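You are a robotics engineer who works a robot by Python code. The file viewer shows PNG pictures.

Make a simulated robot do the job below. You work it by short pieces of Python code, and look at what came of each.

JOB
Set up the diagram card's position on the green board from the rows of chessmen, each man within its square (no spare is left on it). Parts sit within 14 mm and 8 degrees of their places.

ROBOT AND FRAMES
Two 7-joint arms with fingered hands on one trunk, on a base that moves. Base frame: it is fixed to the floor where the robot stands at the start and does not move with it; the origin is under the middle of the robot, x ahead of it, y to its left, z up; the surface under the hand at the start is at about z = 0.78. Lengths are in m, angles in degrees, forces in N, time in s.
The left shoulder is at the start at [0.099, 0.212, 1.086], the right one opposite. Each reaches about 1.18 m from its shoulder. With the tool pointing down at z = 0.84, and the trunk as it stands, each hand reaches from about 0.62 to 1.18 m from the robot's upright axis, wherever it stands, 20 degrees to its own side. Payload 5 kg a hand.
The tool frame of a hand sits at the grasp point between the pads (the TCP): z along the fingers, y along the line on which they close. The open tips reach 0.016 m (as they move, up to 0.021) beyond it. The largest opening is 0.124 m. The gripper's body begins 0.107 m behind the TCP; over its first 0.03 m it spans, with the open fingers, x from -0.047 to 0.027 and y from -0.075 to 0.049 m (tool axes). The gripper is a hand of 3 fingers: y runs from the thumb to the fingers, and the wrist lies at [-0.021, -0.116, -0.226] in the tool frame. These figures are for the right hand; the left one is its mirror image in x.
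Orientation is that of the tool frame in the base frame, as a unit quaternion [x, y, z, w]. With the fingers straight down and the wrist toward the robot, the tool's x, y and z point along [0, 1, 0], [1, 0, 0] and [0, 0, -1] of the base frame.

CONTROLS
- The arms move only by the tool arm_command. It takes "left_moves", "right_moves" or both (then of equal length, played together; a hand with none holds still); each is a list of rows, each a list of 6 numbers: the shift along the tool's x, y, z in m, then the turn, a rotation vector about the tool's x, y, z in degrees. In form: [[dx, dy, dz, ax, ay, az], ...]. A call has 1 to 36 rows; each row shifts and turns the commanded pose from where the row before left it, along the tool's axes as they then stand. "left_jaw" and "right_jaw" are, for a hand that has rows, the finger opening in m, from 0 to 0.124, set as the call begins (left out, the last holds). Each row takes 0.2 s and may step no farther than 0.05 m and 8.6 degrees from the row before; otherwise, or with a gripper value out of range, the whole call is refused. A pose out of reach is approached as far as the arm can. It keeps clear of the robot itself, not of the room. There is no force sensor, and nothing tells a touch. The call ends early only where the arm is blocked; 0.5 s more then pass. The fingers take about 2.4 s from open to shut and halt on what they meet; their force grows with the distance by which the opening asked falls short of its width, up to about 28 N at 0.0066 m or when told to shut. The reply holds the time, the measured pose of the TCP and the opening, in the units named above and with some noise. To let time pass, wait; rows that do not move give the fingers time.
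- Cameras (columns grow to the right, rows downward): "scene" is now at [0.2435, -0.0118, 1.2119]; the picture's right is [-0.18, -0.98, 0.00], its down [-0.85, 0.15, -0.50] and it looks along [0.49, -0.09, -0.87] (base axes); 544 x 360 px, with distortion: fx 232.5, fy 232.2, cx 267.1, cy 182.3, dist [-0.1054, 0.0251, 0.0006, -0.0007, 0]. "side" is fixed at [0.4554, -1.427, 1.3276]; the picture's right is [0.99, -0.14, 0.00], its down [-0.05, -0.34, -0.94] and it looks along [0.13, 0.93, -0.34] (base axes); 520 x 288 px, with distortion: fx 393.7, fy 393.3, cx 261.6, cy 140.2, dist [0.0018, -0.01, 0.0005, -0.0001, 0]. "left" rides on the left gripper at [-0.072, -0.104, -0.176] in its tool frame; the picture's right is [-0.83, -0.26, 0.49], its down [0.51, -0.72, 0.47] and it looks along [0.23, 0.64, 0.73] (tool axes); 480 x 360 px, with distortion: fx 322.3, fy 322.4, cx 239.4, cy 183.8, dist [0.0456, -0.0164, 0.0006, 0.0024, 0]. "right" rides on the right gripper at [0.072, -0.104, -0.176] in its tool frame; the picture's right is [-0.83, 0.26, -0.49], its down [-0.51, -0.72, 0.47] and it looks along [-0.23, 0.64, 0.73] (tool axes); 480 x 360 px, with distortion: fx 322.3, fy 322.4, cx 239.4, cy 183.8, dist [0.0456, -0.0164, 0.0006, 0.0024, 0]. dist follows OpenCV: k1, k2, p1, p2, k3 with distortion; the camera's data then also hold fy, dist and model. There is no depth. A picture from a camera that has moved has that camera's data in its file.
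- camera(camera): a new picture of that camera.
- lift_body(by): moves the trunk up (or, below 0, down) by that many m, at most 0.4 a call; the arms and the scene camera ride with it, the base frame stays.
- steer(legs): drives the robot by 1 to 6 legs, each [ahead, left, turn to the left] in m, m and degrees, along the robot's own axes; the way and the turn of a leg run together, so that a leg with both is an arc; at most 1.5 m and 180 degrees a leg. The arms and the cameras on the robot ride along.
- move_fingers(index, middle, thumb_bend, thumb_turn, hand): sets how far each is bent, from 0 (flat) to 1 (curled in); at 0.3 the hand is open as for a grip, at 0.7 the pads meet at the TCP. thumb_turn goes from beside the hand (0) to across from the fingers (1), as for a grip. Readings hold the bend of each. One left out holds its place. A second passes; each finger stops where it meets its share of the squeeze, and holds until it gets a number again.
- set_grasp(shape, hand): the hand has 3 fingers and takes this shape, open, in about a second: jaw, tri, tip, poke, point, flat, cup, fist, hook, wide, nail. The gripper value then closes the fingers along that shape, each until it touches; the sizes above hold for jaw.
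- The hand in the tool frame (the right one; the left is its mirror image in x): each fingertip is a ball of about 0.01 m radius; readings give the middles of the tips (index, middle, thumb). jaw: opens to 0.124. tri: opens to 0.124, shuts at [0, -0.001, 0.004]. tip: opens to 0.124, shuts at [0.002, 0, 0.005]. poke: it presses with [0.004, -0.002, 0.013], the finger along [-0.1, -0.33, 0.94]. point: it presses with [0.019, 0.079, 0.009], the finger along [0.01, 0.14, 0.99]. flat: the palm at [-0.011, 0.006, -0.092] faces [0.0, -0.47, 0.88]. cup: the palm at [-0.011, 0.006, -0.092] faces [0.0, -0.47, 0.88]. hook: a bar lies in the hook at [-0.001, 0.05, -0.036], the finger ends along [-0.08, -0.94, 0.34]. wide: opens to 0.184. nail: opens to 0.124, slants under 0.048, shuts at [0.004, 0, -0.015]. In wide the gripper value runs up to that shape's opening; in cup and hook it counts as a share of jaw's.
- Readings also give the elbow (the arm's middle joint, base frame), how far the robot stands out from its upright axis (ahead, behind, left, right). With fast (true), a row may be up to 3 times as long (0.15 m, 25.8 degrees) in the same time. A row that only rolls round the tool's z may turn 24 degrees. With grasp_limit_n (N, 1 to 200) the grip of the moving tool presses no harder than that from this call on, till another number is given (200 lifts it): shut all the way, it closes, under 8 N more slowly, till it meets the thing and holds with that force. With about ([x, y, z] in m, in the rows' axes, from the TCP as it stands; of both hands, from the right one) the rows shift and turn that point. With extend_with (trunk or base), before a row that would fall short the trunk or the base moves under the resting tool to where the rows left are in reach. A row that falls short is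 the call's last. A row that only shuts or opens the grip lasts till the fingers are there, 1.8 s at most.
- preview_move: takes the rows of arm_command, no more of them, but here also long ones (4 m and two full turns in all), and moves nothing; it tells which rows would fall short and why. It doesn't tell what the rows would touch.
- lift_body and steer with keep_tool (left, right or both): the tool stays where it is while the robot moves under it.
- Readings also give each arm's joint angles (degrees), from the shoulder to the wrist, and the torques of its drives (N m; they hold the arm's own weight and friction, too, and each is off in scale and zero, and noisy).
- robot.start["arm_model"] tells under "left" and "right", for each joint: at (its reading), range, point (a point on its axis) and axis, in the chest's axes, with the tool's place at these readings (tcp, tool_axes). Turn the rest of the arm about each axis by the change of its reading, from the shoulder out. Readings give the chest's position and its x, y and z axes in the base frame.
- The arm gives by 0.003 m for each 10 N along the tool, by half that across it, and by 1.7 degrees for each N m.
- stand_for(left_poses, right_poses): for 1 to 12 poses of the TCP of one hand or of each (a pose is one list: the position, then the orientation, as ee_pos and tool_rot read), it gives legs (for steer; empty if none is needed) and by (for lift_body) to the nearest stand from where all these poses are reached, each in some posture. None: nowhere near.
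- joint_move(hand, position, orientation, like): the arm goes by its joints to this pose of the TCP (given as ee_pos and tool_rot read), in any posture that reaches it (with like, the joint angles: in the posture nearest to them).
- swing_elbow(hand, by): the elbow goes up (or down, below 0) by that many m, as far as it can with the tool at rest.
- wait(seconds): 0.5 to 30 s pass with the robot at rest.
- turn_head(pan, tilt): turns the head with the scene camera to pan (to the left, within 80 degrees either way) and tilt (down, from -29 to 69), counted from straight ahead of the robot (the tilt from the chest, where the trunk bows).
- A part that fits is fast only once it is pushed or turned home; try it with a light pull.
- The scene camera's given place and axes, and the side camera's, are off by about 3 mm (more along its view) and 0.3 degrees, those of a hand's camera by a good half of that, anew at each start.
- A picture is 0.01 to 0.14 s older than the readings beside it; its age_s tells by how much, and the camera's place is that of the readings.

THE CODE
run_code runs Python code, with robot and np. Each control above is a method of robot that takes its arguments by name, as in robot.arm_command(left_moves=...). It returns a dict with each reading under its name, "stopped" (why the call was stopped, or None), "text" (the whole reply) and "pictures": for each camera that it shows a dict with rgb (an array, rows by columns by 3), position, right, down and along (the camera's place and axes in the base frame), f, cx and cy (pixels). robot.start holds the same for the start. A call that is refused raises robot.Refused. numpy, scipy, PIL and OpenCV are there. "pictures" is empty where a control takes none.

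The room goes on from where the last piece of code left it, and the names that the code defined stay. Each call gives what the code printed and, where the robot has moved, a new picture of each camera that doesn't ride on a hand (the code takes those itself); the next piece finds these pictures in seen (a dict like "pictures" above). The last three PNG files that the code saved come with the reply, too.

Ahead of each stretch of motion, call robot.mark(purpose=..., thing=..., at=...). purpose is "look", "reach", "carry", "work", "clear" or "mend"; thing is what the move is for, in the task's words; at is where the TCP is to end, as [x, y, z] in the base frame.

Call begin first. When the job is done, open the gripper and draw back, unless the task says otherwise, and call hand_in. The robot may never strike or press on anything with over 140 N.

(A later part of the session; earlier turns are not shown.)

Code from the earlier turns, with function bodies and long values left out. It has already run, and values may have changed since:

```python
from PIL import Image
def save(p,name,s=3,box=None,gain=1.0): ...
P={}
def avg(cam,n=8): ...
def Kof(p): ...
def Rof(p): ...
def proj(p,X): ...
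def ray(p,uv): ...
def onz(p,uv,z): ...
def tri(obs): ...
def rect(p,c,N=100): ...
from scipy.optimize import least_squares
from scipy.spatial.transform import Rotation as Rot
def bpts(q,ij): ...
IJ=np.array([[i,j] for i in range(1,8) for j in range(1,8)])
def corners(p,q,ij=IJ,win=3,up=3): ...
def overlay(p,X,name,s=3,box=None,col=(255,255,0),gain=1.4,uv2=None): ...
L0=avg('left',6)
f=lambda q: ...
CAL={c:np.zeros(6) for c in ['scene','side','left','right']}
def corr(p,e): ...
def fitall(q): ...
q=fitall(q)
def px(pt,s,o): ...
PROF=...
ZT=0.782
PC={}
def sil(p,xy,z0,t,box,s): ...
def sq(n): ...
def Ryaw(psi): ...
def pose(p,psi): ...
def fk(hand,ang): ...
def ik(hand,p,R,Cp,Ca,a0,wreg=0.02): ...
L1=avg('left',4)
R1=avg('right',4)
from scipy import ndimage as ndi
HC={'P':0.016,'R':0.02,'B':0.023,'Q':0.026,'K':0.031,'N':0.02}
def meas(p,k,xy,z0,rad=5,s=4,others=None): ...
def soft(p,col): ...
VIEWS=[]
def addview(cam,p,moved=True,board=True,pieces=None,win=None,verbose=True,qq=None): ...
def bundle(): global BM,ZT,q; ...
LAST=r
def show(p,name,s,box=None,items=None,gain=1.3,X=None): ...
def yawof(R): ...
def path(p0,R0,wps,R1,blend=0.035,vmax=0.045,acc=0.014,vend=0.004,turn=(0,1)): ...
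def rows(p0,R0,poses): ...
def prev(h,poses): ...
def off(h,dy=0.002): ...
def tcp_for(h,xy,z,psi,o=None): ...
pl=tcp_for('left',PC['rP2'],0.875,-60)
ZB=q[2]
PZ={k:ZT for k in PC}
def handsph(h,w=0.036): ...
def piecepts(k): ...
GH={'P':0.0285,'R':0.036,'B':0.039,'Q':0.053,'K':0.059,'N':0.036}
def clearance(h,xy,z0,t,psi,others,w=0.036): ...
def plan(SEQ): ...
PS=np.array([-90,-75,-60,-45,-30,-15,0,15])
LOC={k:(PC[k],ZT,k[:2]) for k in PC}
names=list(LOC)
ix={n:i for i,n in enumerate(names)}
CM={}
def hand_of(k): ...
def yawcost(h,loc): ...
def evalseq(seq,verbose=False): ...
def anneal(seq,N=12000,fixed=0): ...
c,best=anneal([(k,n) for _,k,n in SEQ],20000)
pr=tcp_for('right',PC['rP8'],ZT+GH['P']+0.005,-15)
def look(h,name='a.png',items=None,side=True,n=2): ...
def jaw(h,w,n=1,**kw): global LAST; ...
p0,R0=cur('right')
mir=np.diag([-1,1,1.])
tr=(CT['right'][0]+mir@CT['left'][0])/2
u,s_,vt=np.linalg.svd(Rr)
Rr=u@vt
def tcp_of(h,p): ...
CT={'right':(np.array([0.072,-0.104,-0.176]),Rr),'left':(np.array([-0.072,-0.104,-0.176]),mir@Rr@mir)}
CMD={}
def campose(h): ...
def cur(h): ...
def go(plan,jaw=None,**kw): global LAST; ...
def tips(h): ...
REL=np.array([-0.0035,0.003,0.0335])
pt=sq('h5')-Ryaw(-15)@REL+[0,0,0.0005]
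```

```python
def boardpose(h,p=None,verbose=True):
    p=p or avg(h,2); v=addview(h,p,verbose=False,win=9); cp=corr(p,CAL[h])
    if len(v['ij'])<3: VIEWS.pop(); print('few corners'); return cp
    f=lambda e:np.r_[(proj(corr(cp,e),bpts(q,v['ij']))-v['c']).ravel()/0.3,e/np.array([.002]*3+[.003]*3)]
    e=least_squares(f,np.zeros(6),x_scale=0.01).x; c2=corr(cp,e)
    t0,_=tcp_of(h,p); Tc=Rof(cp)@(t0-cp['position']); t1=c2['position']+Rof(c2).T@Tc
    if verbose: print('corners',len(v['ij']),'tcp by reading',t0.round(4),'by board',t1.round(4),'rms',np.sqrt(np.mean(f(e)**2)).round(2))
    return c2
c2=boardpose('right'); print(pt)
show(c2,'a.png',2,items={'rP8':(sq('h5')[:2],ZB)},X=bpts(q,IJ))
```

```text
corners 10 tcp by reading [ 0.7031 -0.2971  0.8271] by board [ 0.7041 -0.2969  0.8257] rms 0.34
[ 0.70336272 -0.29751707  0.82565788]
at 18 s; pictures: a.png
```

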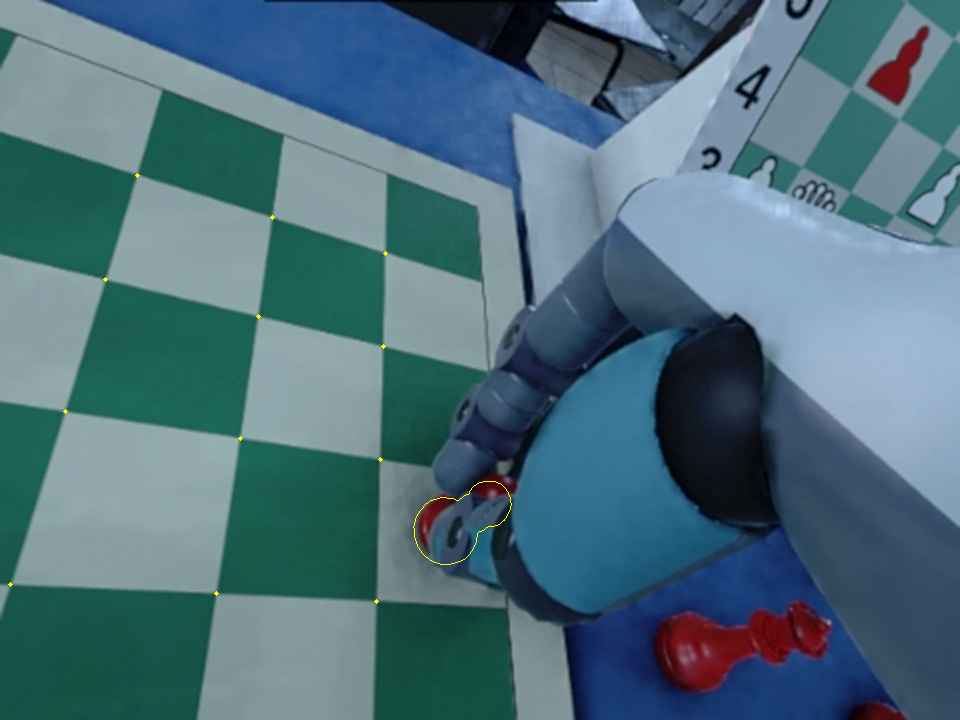

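```python
cBL,cBR,cTL=np.array([0.7847,-0.3583,0.7803]),np.array([0.8193,-0.6506,0.7803]),np.array([0.9563,-0.3382,1.0765])
cu=(cBR-cBL)/np.linalg.norm(cBR-cBL); cv_=cTL-cBL; cv_-=cu*(cv_@cu); cH=np.linalg.norm(cv_); cv_/=cH; cWd=np.linalg.norm(cBR-cBL)
def carddist(X):
    d=X-cBL; Y=cBL+np.clip(d@cu,0,cWd)[:,None]*cu+np.clip(d@cv_,0,cH)[:,None]*cv_; return np.linalg.norm(X-Y,axis=1)
OPEN={'P':0.028,'B':0.028,'R':0.032,'Q':0.032,'K':0.032,'N':0.032}
PP={t:piecepts('x'+t) for t in PROF}
def sphclear(X,rad,others):
    best=((carddist(X)-rad).min(),'card'); m=X.mean(0)
    for k,(c,zz) in others.items():
        if np.linalg.norm(c-m[:2])>0.15: continue
        hs,rr=PP[k[1]]; dh=np.maximum(np.linalg.norm(X[:,:2]-c,axis=1)[:,None]-rr,0); dz=np.maximum(X[:,2:3]-(zz+hs),0)
        d=(np.hypot(dh,dz)-rad[:,None]).min()
        if d<best[0]: best=(d,k)
    return best
def clearance(h,xy,z0,t,psi,others,w=None):
    S=handsph(h,w or OPEN[t]); X=tcp_for(h,xy,z0+GH[t]+0.005,psi)+S[:,:3]@Ryaw(psi).T
    return sphclear(X,S[:,3],others)
def off(h,dy=0.003): return np.array([-0.0035 if h=='right' else 0.0035,dy,0])
def buildCM():
  for h in ['left','right']:
    for a,(xy,z0,t) in LOC.items():
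        M=np.array([[min(0.1,clearance(h,xy,z0,t[1],p,{})[0])]*len(names) for p in PS])
        for b,(c,zz,tb) in LOC.items():
            if b!=a and np.linalg.norm(c-xy)<0.13:
                for i,p in enumerate(PS): M[i,ix[b]]=min(0.1,clearance(h,xy,z0,t[1],p,{tb:(c,zz)})[0])
        CM[h,a]=M
buildCM()
c,best=anneal(best,12000,fixed=2); print(c); PLAN=evalseq(best,True)
for o in PLAN: print(o)
def world(skip=None): return {k:(PC[k],PZ[k]) for k in PC if k!=skip}
def pathclear(h,poses,w,carry=None,skip=None):
    S=handsph(h,w)
    if carry:
        hs,rr=PP[carry[1]]; o=off(h); S=np.r_[S,[[o[0],o[1],GH[carry[1]]+0.005-z,r_] for z,r_ in [(rr[0]*0.6,rr[0]*1.1),(0.02,0.008)]]]
    Wd=world(carry or skip); ps=np.array([p for p,_ in poses]); t=np.arange(0,len(ps)-0.99,0.25)
    fine=np.array([np.interp(t,np.arange(len(ps)),ps[:,j]) for j in range(3)]).T
    fine=ndi.uniform_filter1d(np.r_[[fine[0]]*4,fine,[fine[-1]]*4],7,axis=0,mode='nearest')[4:-4]
    return [sphclear(p+S[:,:3]@poses[int(round(tt))][1].T,S[:,3],Wd) for p,tt in zip(fine,t)],fine
def route(h,T,psi,w,carry=None,opt=None,skip=None):
    p0,R0=cur(h); opt=dict(opt or {},blend=0.04,turn=(0.12,0.85))
    for zt in np.arange(max(p0[2]+0.045,T[2]+0.02,0.87),1.02,0.005):
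        wps=[np.r_[p0[:2],zt],np.r_[T[:2],zt],T]
        ps=[(p0,R0)]+path(p0,R0,wps,Ryaw(psi),**opt); cl,fine=pathclear(h,ps,w,carry,skip)
        d=np.array([x[0] for x in cl]); da=np.linalg.norm(fine[:,:2]-p0[:2],axis=1); db=np.linalg.norm(fine[:,:2]-T[:2],axis=1)
        need=np.minimum(0.025,np.minimum(min(d[0],0.012)-0.002+da*0.7,min(d[-1],0.012)-0.002+db*0.7))
        if np.all(d>=need): return wps,psi,opt
    raise RuntimeError('no route')
```

```text
30.379891437009636
('right', 'rP8', 'h5', -90, -75, 13, 52)
('left', 'rP2', 'b5', -60, -60, 18, 100)
('right', 'wP4', 'f4', -45, -45, 17, 45)
('left', 'wN2', 'g5', -45, -15, 14, 17)
('left', 'wP1', 'd4', -45, -45, 14, 39)
('right', 'wP7', 'g2', -15, -15, 16, 54)
('left', 'rR2', 'c8', -30, -30, 19, 100)
('right', 'rP7', 'g6', -45, -45, 18, 14)
('left', 'wP2', 'a3', -30, -30, 39, 46)
('left', 'rN1', 'f6', -30, -15, 21, 17)
('right', 'rP5', 'f7', -45, -45, 26, 14)
('right', 'rB2', 'd6', -15, -15, 19, 51)
('left', 'wK', 'g1', -30, -30, 24, 17)
('right', 'wP6', 'h3', -15, -15, 41, 18)
('right', 'rQ', 'd7', -30, -30, 80, 17)
('left', 'rP3', 'a7', -30, -30, 21, 37)
('left', 'wB1', 'b2', -30, -30, 45, 42)
('right', 'wR2', 'e1', -15, -15, 23, 56)
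('right', 'wQ', 'b3', -30, -30, 34, 17)
('left', 'rK', 'g8', -30, -30, 50, 32)
at 18 s; pictures: none, as the robot has not moved
```

```python
AT={}
def fl(x): return [round(float(v),4) for v in x]
NM={'w':'white','r':'red'}; TN={'P':'pawn','R':'rook','B':'bishop','Q':'queen','K':'king','N':'knight'}
def nm(k): return NM[k[0]]+' '+TN[k[1]]
def release(h,k,n):
    robot.mark(purpose='clear',thing=f'{nm(k)} on {n}',at=fl(cur(h)[0]))
    jaw(h,OPEN[k[1]]); PC[k]=sq(n)[:2].copy(); PZ[k]=ZB; AT[k]=n
def hover(h,k,psi,n,dz=0.055):
    T=tcp_for(h,PC[k],PZ[k]+GH[k[1]]+0.005+dz,psi)
    robot.mark(purpose='reach',thing=f'{nm(k)} for {n}',at=fl(T-[0,0,dz]))
    rt=route(h,T,psi,OPEN[k[1]],opt=dict(vend=0.008)); print('via z',rt[0][0][2].round(3))
    w=OPEN[k[1]]; go({h:rt},jaw={h:w} if abs(w-JW[h])>0.003 else None); JW[h]=w
JW={'right':0.028,'left':0.036}
def check(h,k,name='a.png'):
    p=avg(h,2); cp=corr(p,CAL[h]); tp,_=tcp_of(h,p)
    cp['position']=cp['position']+(cur(h)[0]-tp)   # camera place from the filtered pose
    m=meas(cp,k,PC[k],PZ[k],rad=9); xy=None
    if m: xy=onz(cp,m[0],PZ[k]+HC[k[1]])[0][:2]; print(k,'seen off by mm',((xy-PC[k])*1000).round(1),'score',round(float(m[2]),2))
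    if name: show(cp,name,2)
    return xy,(m[2] if m else 0),cp
def boardview(name='c.png'):
    s=corr(avg('side',4),CAL['side']); a=show(s,None,5,(185,90,375,255),gain=1.7)
    Image.fromarray(a).save(name)
release('right','rP8','h5')
_=look('right','b.png')
hover('right','wP4',-45,'f4'); check('right','wP4'); boardview()
```

```text
t20.1 right jaw 0.0275 [[0.0084, 0.0239, 0.0048], [-0.0145, 0.0244, 0.0042], [0.001, -0.0239, 0.0037]] [0.7046, -0.2981, 0.826] 
via z 0.889
t22.4 right n9 err [-0.5  1.   0.1] [1.7 1.6 0.4] [0.4 0.1 0.3] open 0.0275 elb [ 0.29 -0.6   1.1 ]
wP4 seen off by mm [-0.8 -0.4] score 0.58
at 22 s; pictures: scene, side, b.png, a.png, c.png
```

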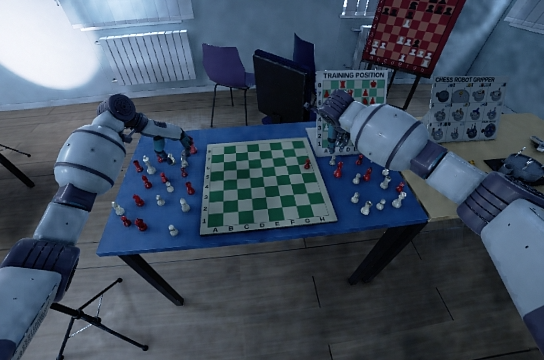

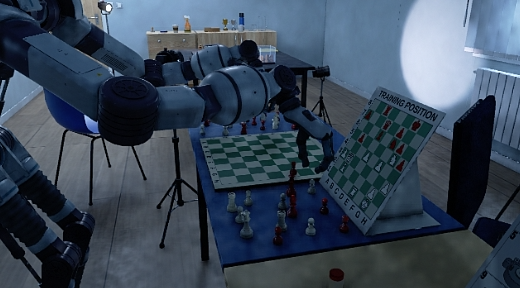

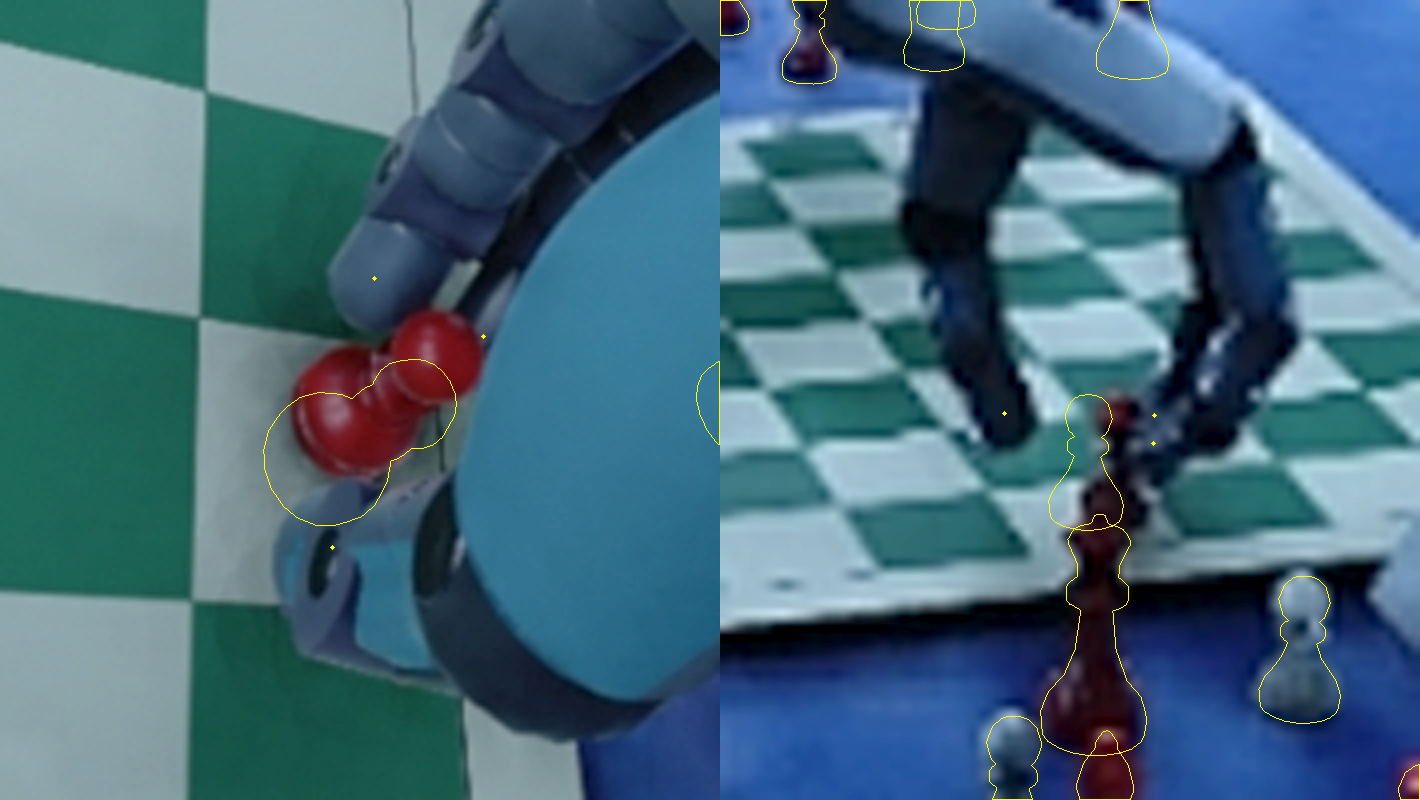

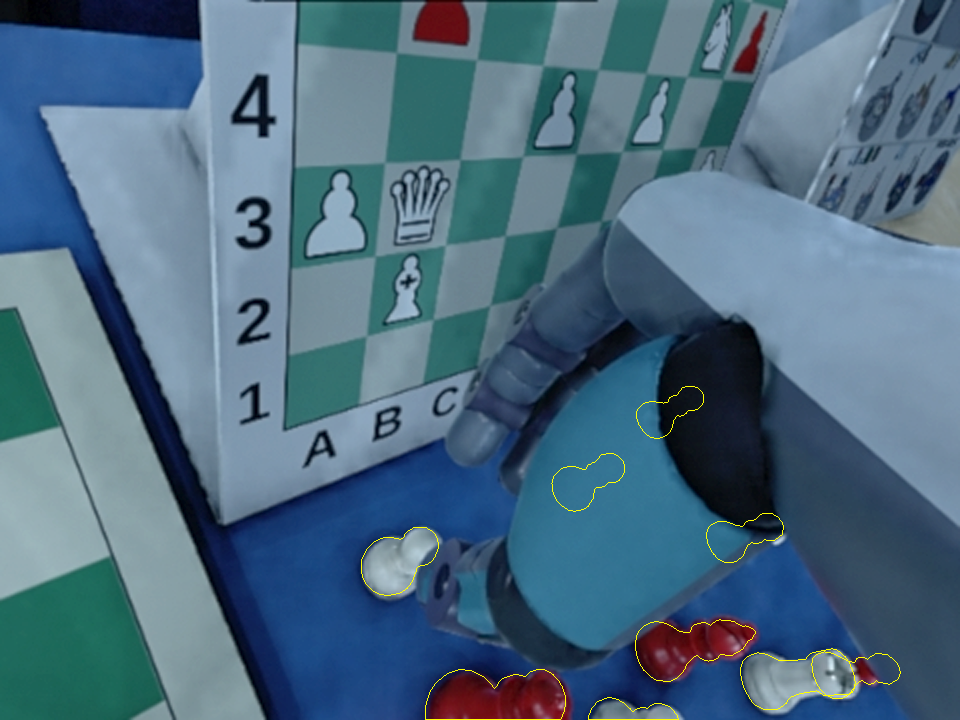

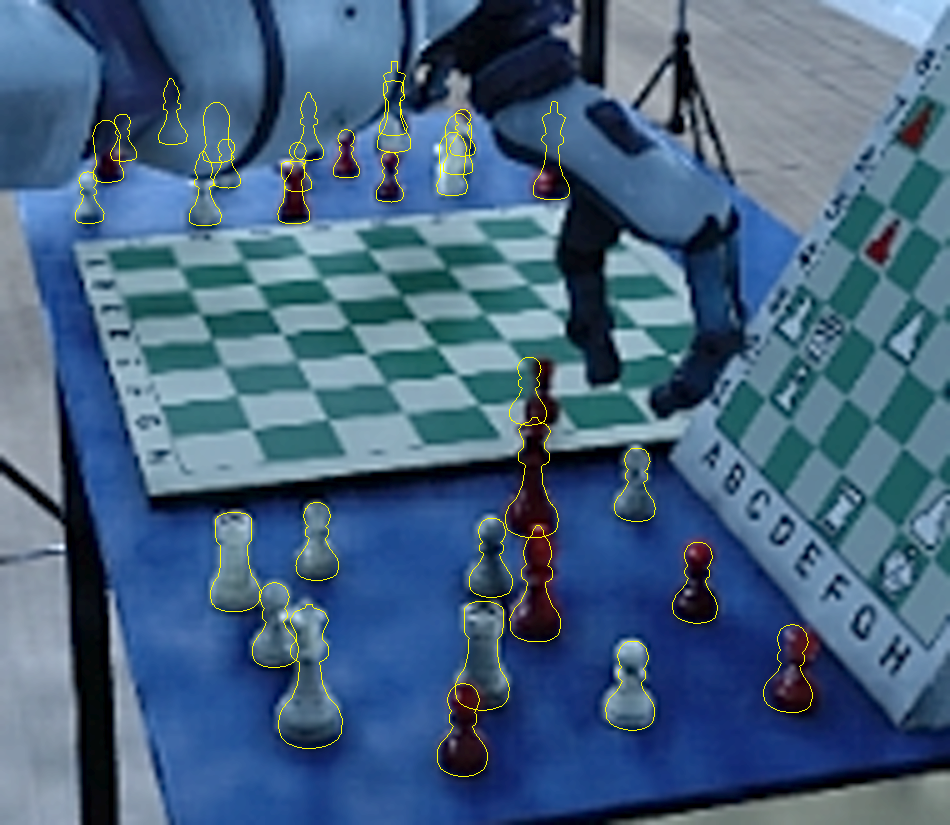

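```python
def locate(k,views,rad=6):
    obs=[]
    for cp in views:
        m=meas(cp,k,PC[k],PZ[k],rad=rad)
        if m and m[2]>0.5: obs.append(onz(cp,m[0],PZ[k]+HC[k[1]])[0][:2]); print(k,((obs[-1]-PC[k])*1000).round(1),round(float(m[2]),2))
    return obs
PC['rP8']=PC['rP8']+[0.006,-0.003]
o=locate('rP8',[_[0]],rad=10); o2=locate('rP8',[corr(avg('scene',6),CAL['scene'])],rad=3)
if o: PC['rP8']=o[0]
print('h5 off',(PC['rP8']-sq('h5')[:2])*1000)
T=tcp_for('left',PC['rP2'],ZT+GH['P']+0.005,-60)
robot.mark(purpose='reach',thing='red pawn for b5',at=fl(T))
LAST=robot.set_grasp(shape='tip',hand='left'); print(LAST['left_fingertips'],LAST['left_bend'],LAST['left_opening'])
jaw('left',0.028); JW['left']=0.028
_l=look('left','b.png'); check('left','rP2')
```

```text
rP8 [ 4.1 -2.1] 0.82
rP8 [2.8 0.6] 0.8
h5 off [10.12605428 -5.06290747]
[[-0.0002, 0.0702, 0.003], [0.0129, -0.0032, -0.0521], [0.0009, -0.0707, 0.0017]] [0.32, 0.91, 0.34, 0.99] 0.1101
t26.2 left jaw 0.0267 [[-0.0022, 0.0231, 0.0051], [0.0135, -0.0042, -0.0566], [0.0002, -0.0231, 0.0033]] [0.6805, 0.1838, 0.8747] 
rP2 seen off by mm [ 0.8 -0.8] score 0.82
at 26 s; pictures: scene, side, b.png, a.png
```

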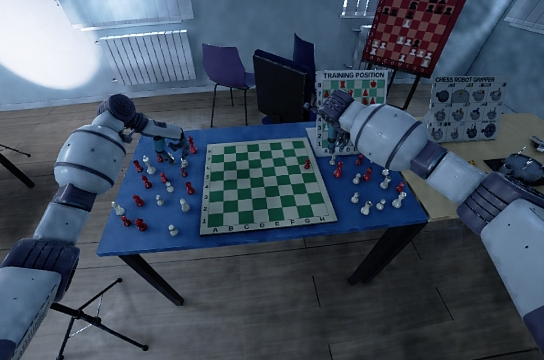

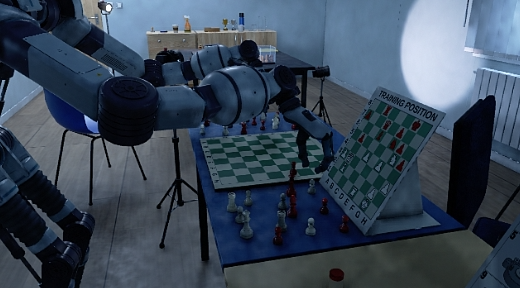

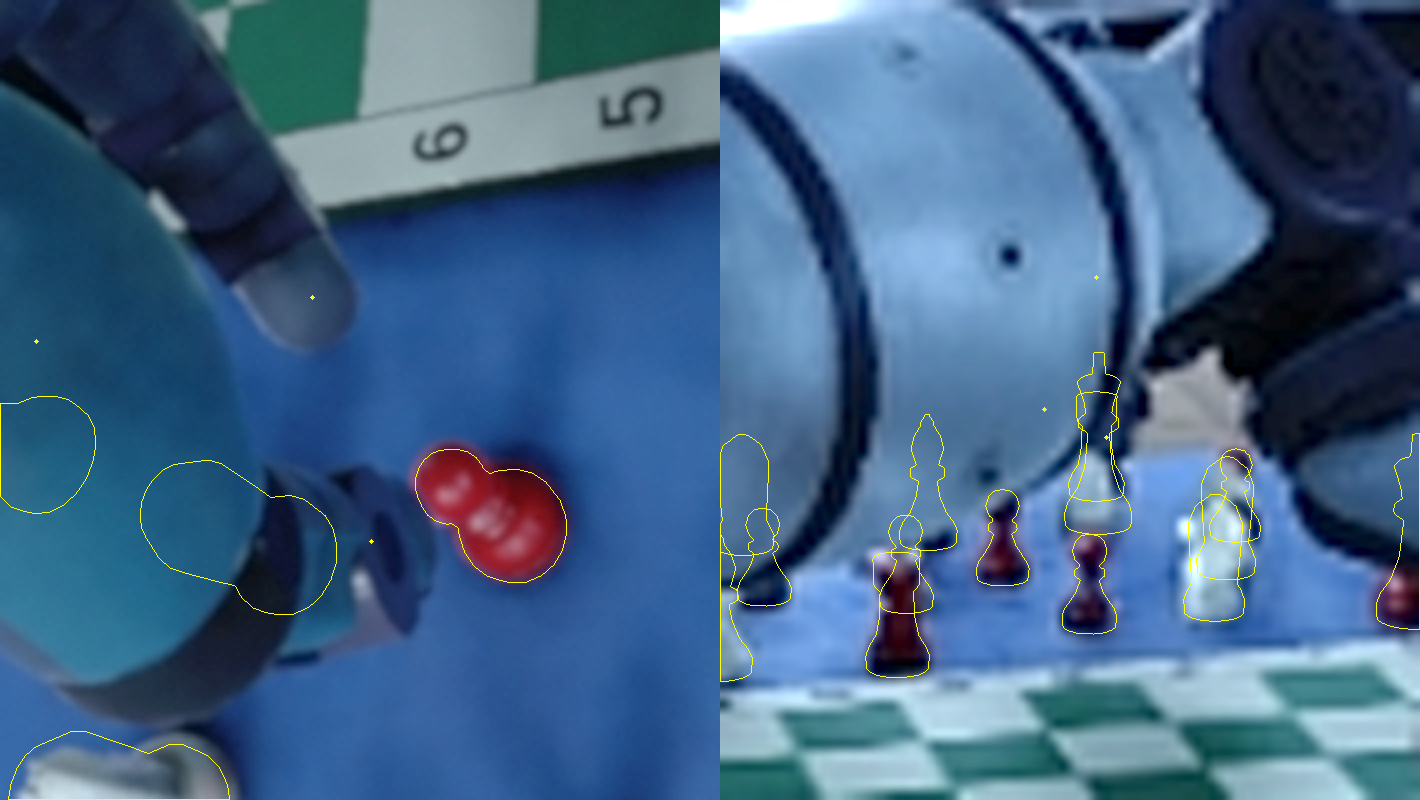

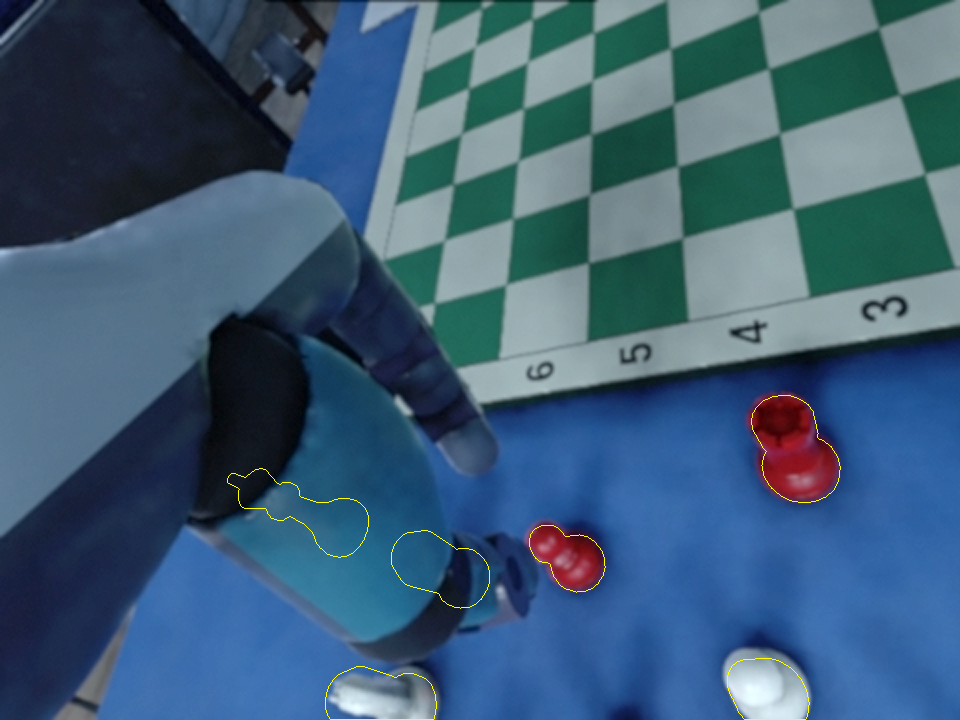

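```python
def off(h,dy=0.0): return np.array([0.0015 if h=='right' else -0.0015,dy,0])
def handsph(h,w=0.036):
    sx=1 if h=='right' else -1; y=w/2+0.01; S=[]
    def chain(P,rad):
        for a,b,ra,rb in zip(P[:-1],P[1:],rad[:-1],rad[1:]):
            for t in np.linspace(0,1,5): S.append([*(np.array(a)*(1-t)+np.array(b)*t),ra*(1-t)+rb*t])
    chain([[sx*0.002,y,0.005],[sx*0.005,y+0.014,-0.007],[sx*0.011,y+0.028,-0.036],[sx*0.018,0.04,-0.1]],[0.01,0.012,0.013,0.013])
    chain([[-sx*0.014,0.008,-0.034],[-sx*0.016,0.038,-0.04],[-sx*0.018,0.045,-0.1]],[0.012,0.013,0.013])
    chain([[0,-y,0.004],[0,-y-0.011,-0.018],[0,-y-0.019,-0.065]],[0.011,0.015,0.017])
    return np.array(S)
def refit(cp):
    h='left' if False else None
    ij=IJ[[(x-cp['position'])@cp['along']>0.7*np.linalg.norm(x-cp['position']) for x in bpts(q,IJ)]]
    CAL['tmp']=np.zeros(6); v=addview('tmp',cp,verbose=False,win=9); VIEWS.pop()
    if len(v['ij'])<3: return cp,0
    f=lambda e:np.r_[(proj(corr(cp,e),bpts(q,v['ij']))-v['c']).ravel()/0.3,e/np.array([.002]*3+[.003]*3)]
    return corr(cp,least_squares(f,np.zeros(6),x_scale=0.01).x),len(v['ij'])
c2,n_=refit(_[0]); o=locate('rP8',[c2]); PC['rP8']=o[0]; print(n_,'h5 off',(PC['rP8']-sq('h5')[:2])*1000)
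def descend(h,k,psi,n):
    T=tcp_for(h,PC[k],PZ[k]+GH[k[1]]+0.005,psi); p0,_=cur(h)
    robot.mark(purpose='reach',thing=f'{nm(k)} for {n}',at=fl(T))
    go({h:([np.r_[T[:2],p0[2]-0.015],T],psi,dict(vmax=0.025,blend=0.01,turn=(0,0.5)))})
PC['rP2']=PC['rP2']+[0.0004,-0.0004]
descend('left','rP2',-60,'b5'); _l=look('left','a.png')
jaw('left',0.0,grasp_limit_n=6); _l=look('left','b.png')
```

```text
rP8 [-0.1  1. ] 0.81
11 h5 off [10.06885964 -4.02981354]
t27.6 left n5 err [ 0.7 -1.3 -0.2] [-1.8 -0.3 -0.6] [ 0.3 -0.1  0.1] open 0.0276 elb [0.21 0.31 0.98]
t29.2 left jaw 0.0114 [[-0.0026, 0.0135, 0.0057], [0.0136, -0.0052, -0.0629], [0.0005, -0.0152, 0.0025]] [0.6868, 0.1801, 0.8137]
at 29 s; pictures: scene, side, a.png, b.png
```

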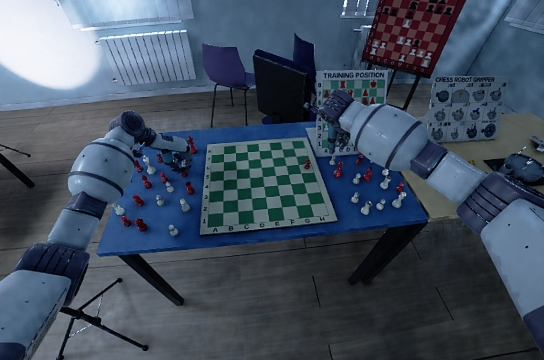

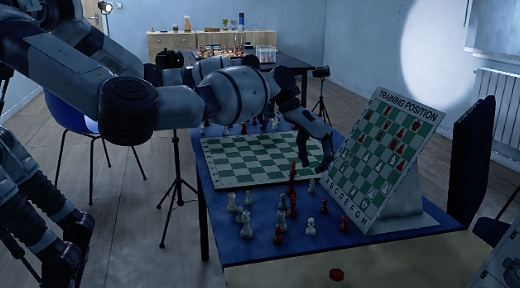

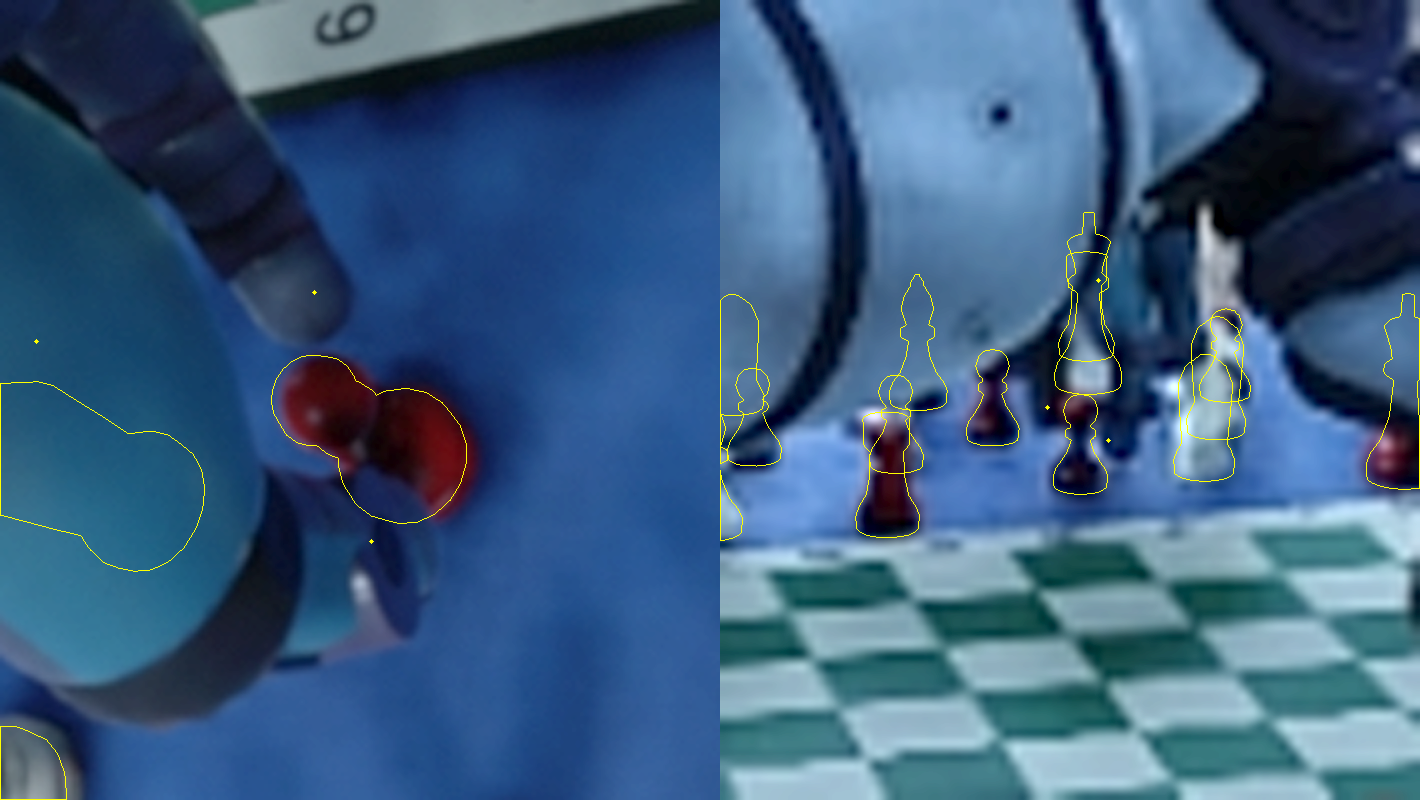

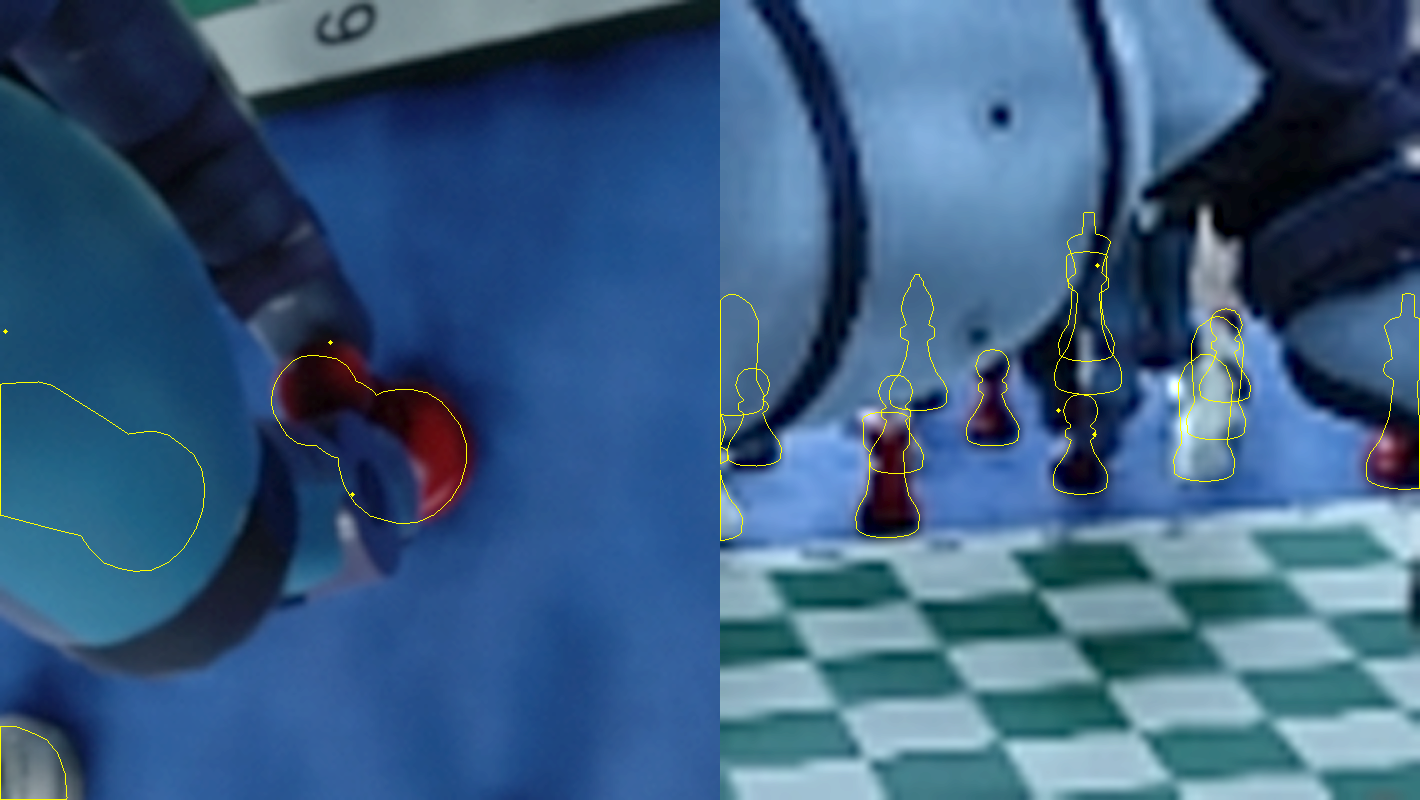

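```python
def carry(h,k,n,psi,dz=0.0003,rel=None,dxy=(0,0)):
    T=tcp_for(h,sq(n)[:2]+dxy,ZB+GH[k[1]]+0.005+dz,psi,rel)
    robot.mark(purpose='carry',thing=f'{nm(k)} to {n}',at=fl(T))
    rt=route(h,T,psi,0.012,carry=k,opt=dict(vend=0.003,acc=0.012)); print('via z',rt[0][0][2].round(3))
    go({h:rt})
def look(h,name='a.png',items=None,n=2):
    p,nc=refit(corr(avg(h,n),CAL[h])); s=corr(avg('side',4),CAL['side'])
    box=(140,150,320,350) if h=='right' else (160,150,340,350)
    a=show(p,None,4,box,items=items)
    u=proj(s,cur(h)[0])[0].astype(int); b=show(s,None,10,(u[0]-35,u[1]-40,u[0]+35,u[1]+40),items=items,gain=1.9)
    im=np.hstack([a,b])
    if name: Image.fromarray(im).save(name)
    return p,s,im
carry('left','rP2','b5',-60); print(LAST['left_fingertips'])
_l=look('left','a.png',items={'rP2':(sq('b5')[:2],ZB)})
```

```text
via z 0.87
t31.6 left n10 err [ 1.4  1.1 -0.7] [ 0.3  1.1 -1. ] [-0.  -0.   0.1] open 0.0095 elb [0.22 0.24 0.95]
[[-0.0033, 0.0128, 0.0044], [0.0131, -0.0034, -0.0703], [0.0005, -0.0152, 0.0025]]
at 32 s; pictures: scene, side, a.png
```

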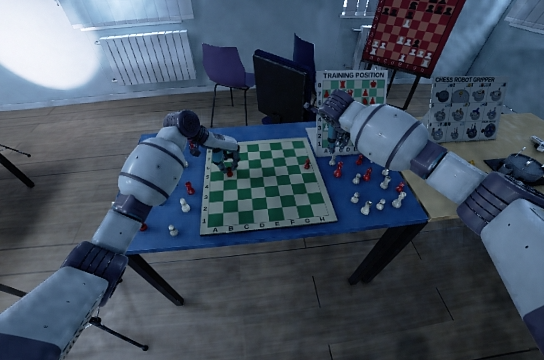

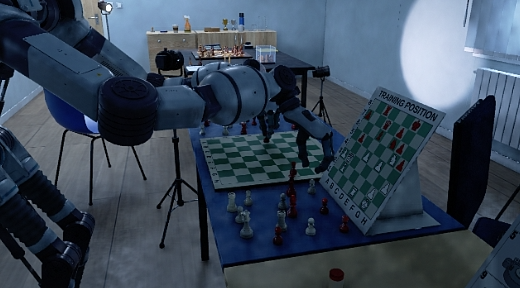

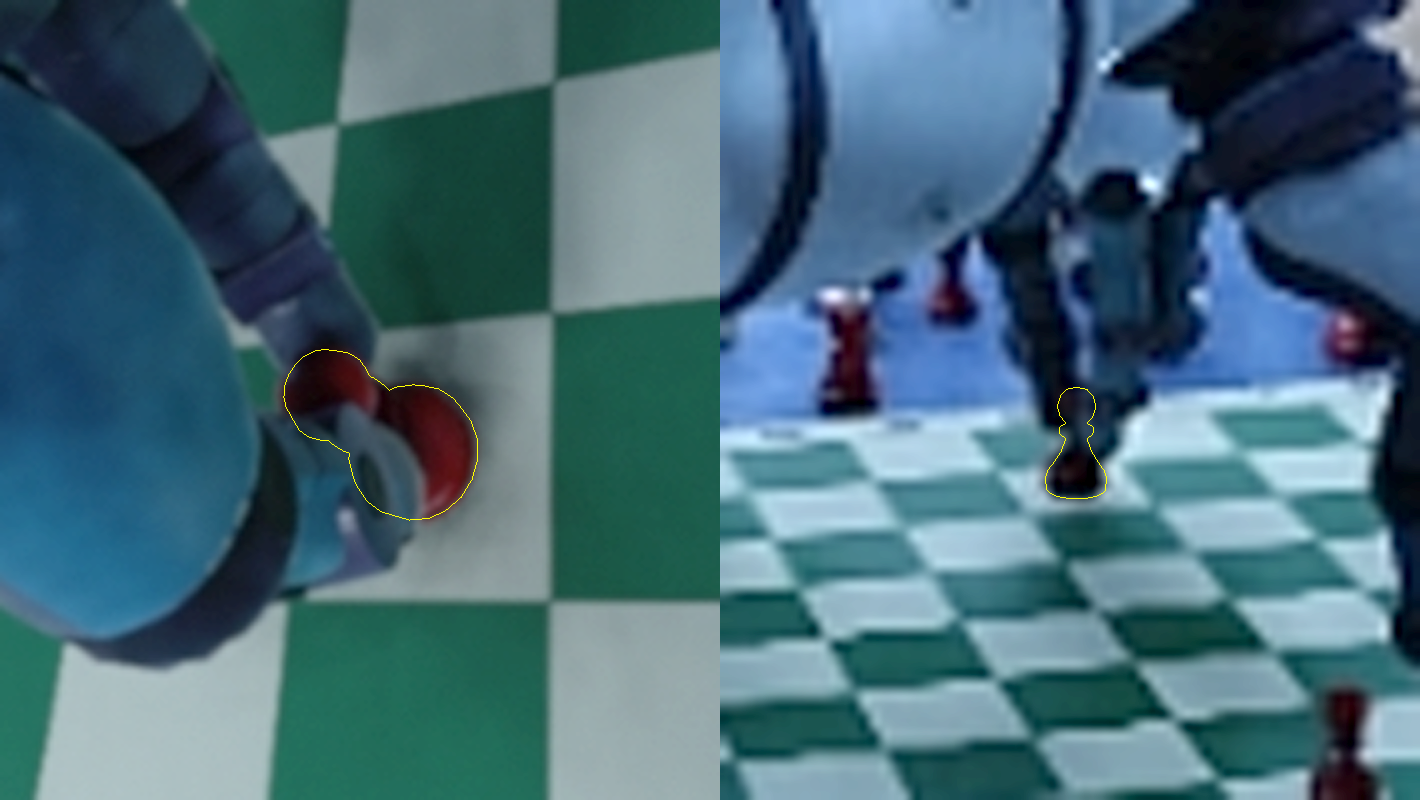

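```python
def settle(h,k,n,name='b.png'):
    p,s,im=look(h,name); m=meas(p,k,PC[k],PZ[k],rad=14)
    if m and k[0]=='r':
        xy=onz(p,m[0],PZ[k]+HC[k[1]])[0][:2]; print(k,'on',n,'off mm',((xy-sq(n)[:2])*1000).round(1),round(float(m[2]),2))
    return im
release('left','rP2','b5'); settle('left','rP2','b5')
LOC['h5']=(PC['rP8'].copy(),ZB,'rP')
buildCM()
c,best=anneal(best,15000,fixed=3); print(c); PLAN=evalseq(best,True)
for o in PLAN: print(o)
```

```text
t33.0 left jaw 0.0291 [[-0.0018, 0.0234, 0.0059], [0.0112, -0.0042, -0.0587], [-0.0007, -0.0251, 0.0031]] [0.6755, -0.0011, 0.8249] 
rP2 on b5 off mm [0.5 0.4] 0.7
36.60740752252974
('right', 'rP8', 'h5', -30, -30, 16, 52)
('right', 'rP2', 'b5', -45, -45, 18, 100)
('right', 'wP4', 'f4', -30, -30, 15, 67)
('right', 'wR2', 'e1', -15, -15, 17, 100)
('right', 'rP5', 'f7', -15, -15, 25, 100)
('left', 'wP2', 'a3', -45, -45, 19, 59)
('right', 'wP7', 'g2', -15, -15, 37, 64)
('left', 'rP3', 'a7', -30, -30, 17, 81)
('left', 'wB1', 'b2', -30, -30, 24, 50)
('right', 'rP7', 'g6', -15, -15, 17, 43)
('right', 'rB2', 'd6', -15, -15, 24, 68)
('left', 'rR2', 'c8', -30, -30, 57, 61)
('right', 'wQ', 'b3', -45, -45, 38, 20)
('left', 'wK', 'g1', -30, -30, 27, 24)
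('left', 'wN2', 'g5', -30, -30, 23, 15)
('left', 'wP1', 'd4', -30, -30, 55, 45)
('left', 'rN1', 'f6', -30, -30, 23, 15)
('right', 'rQ', 'd7', -45, -45, 59, 20)
('left', 'rK', 'g8', -30, -30, 51, 33)
('right', 'wP6', 'h3', -15, -15, 73, 23)
at 33 s; pictures: scene, side, b.png
```

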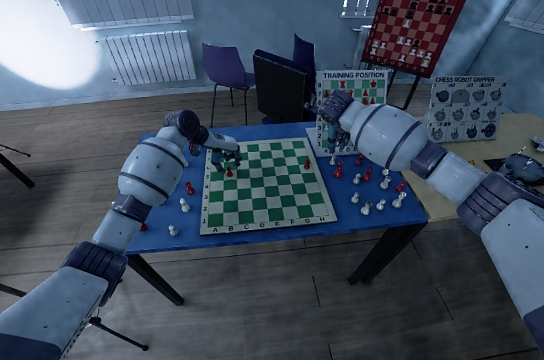

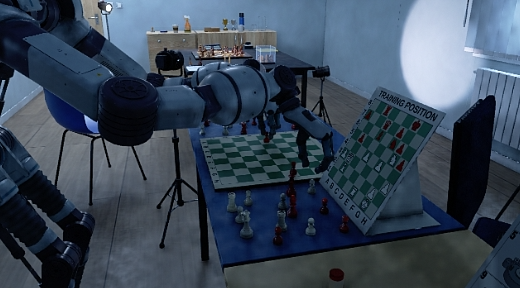

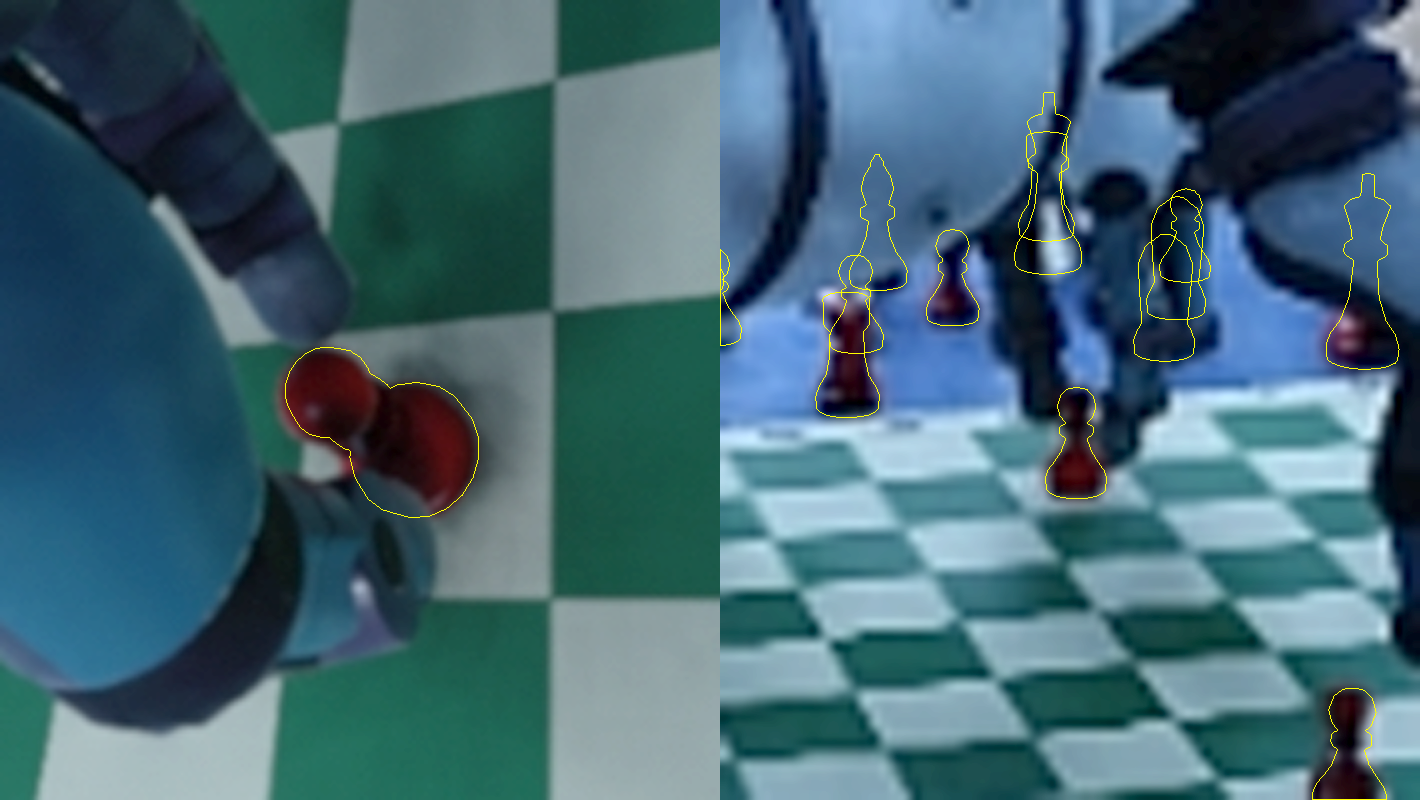

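```python
hover('left','wP2',-45,'a3'); xyL,scL,cpL=check('left','wP2','c.png')
robot.mark(purpose='reach',thing='white pawn for f4',at=fl(tcp_for('right',PC['wP4'],ZT+0.0335,-45)))
LAST=robot.set_grasp(shape='tip',hand='right'); jaw('right',0.028); JW['right']=0.028
xy,sc,cp=check('right','wP4','a.png')
print([(p,clearance('right',PC['wP4'],ZT,'P',p,world('wP4'))) for p in [-45,-30]])
```

```text
via z 0.889
t35.6 left n11 err [1.  1.1 0.6] [-0.7  0.8  0.7] [-0.1  0.2 -0.1] open 0.0295 elb [0.06 0.4  0.96]
wP2 seen off by mm [ 0.5 -2.4] score 0.67
t39.4 right jaw 0.0273 [[0.0008, 0.0246, 0.0047], [-0.0129, -0.0042, -0.0573], [-0.0003, -0.026, 0.004]] [0.7459, -0.4107, 0.8686] 
wP4 seen off by mm [-0.9 -0.6] score 0.62
[(-45, (np.float64(0.0247963862221585), 'card')), (-30, (np.float64(0.015862083056587553), 'rQ'))]
at 39 s; pictures: scene, side, c.png, a.png
```

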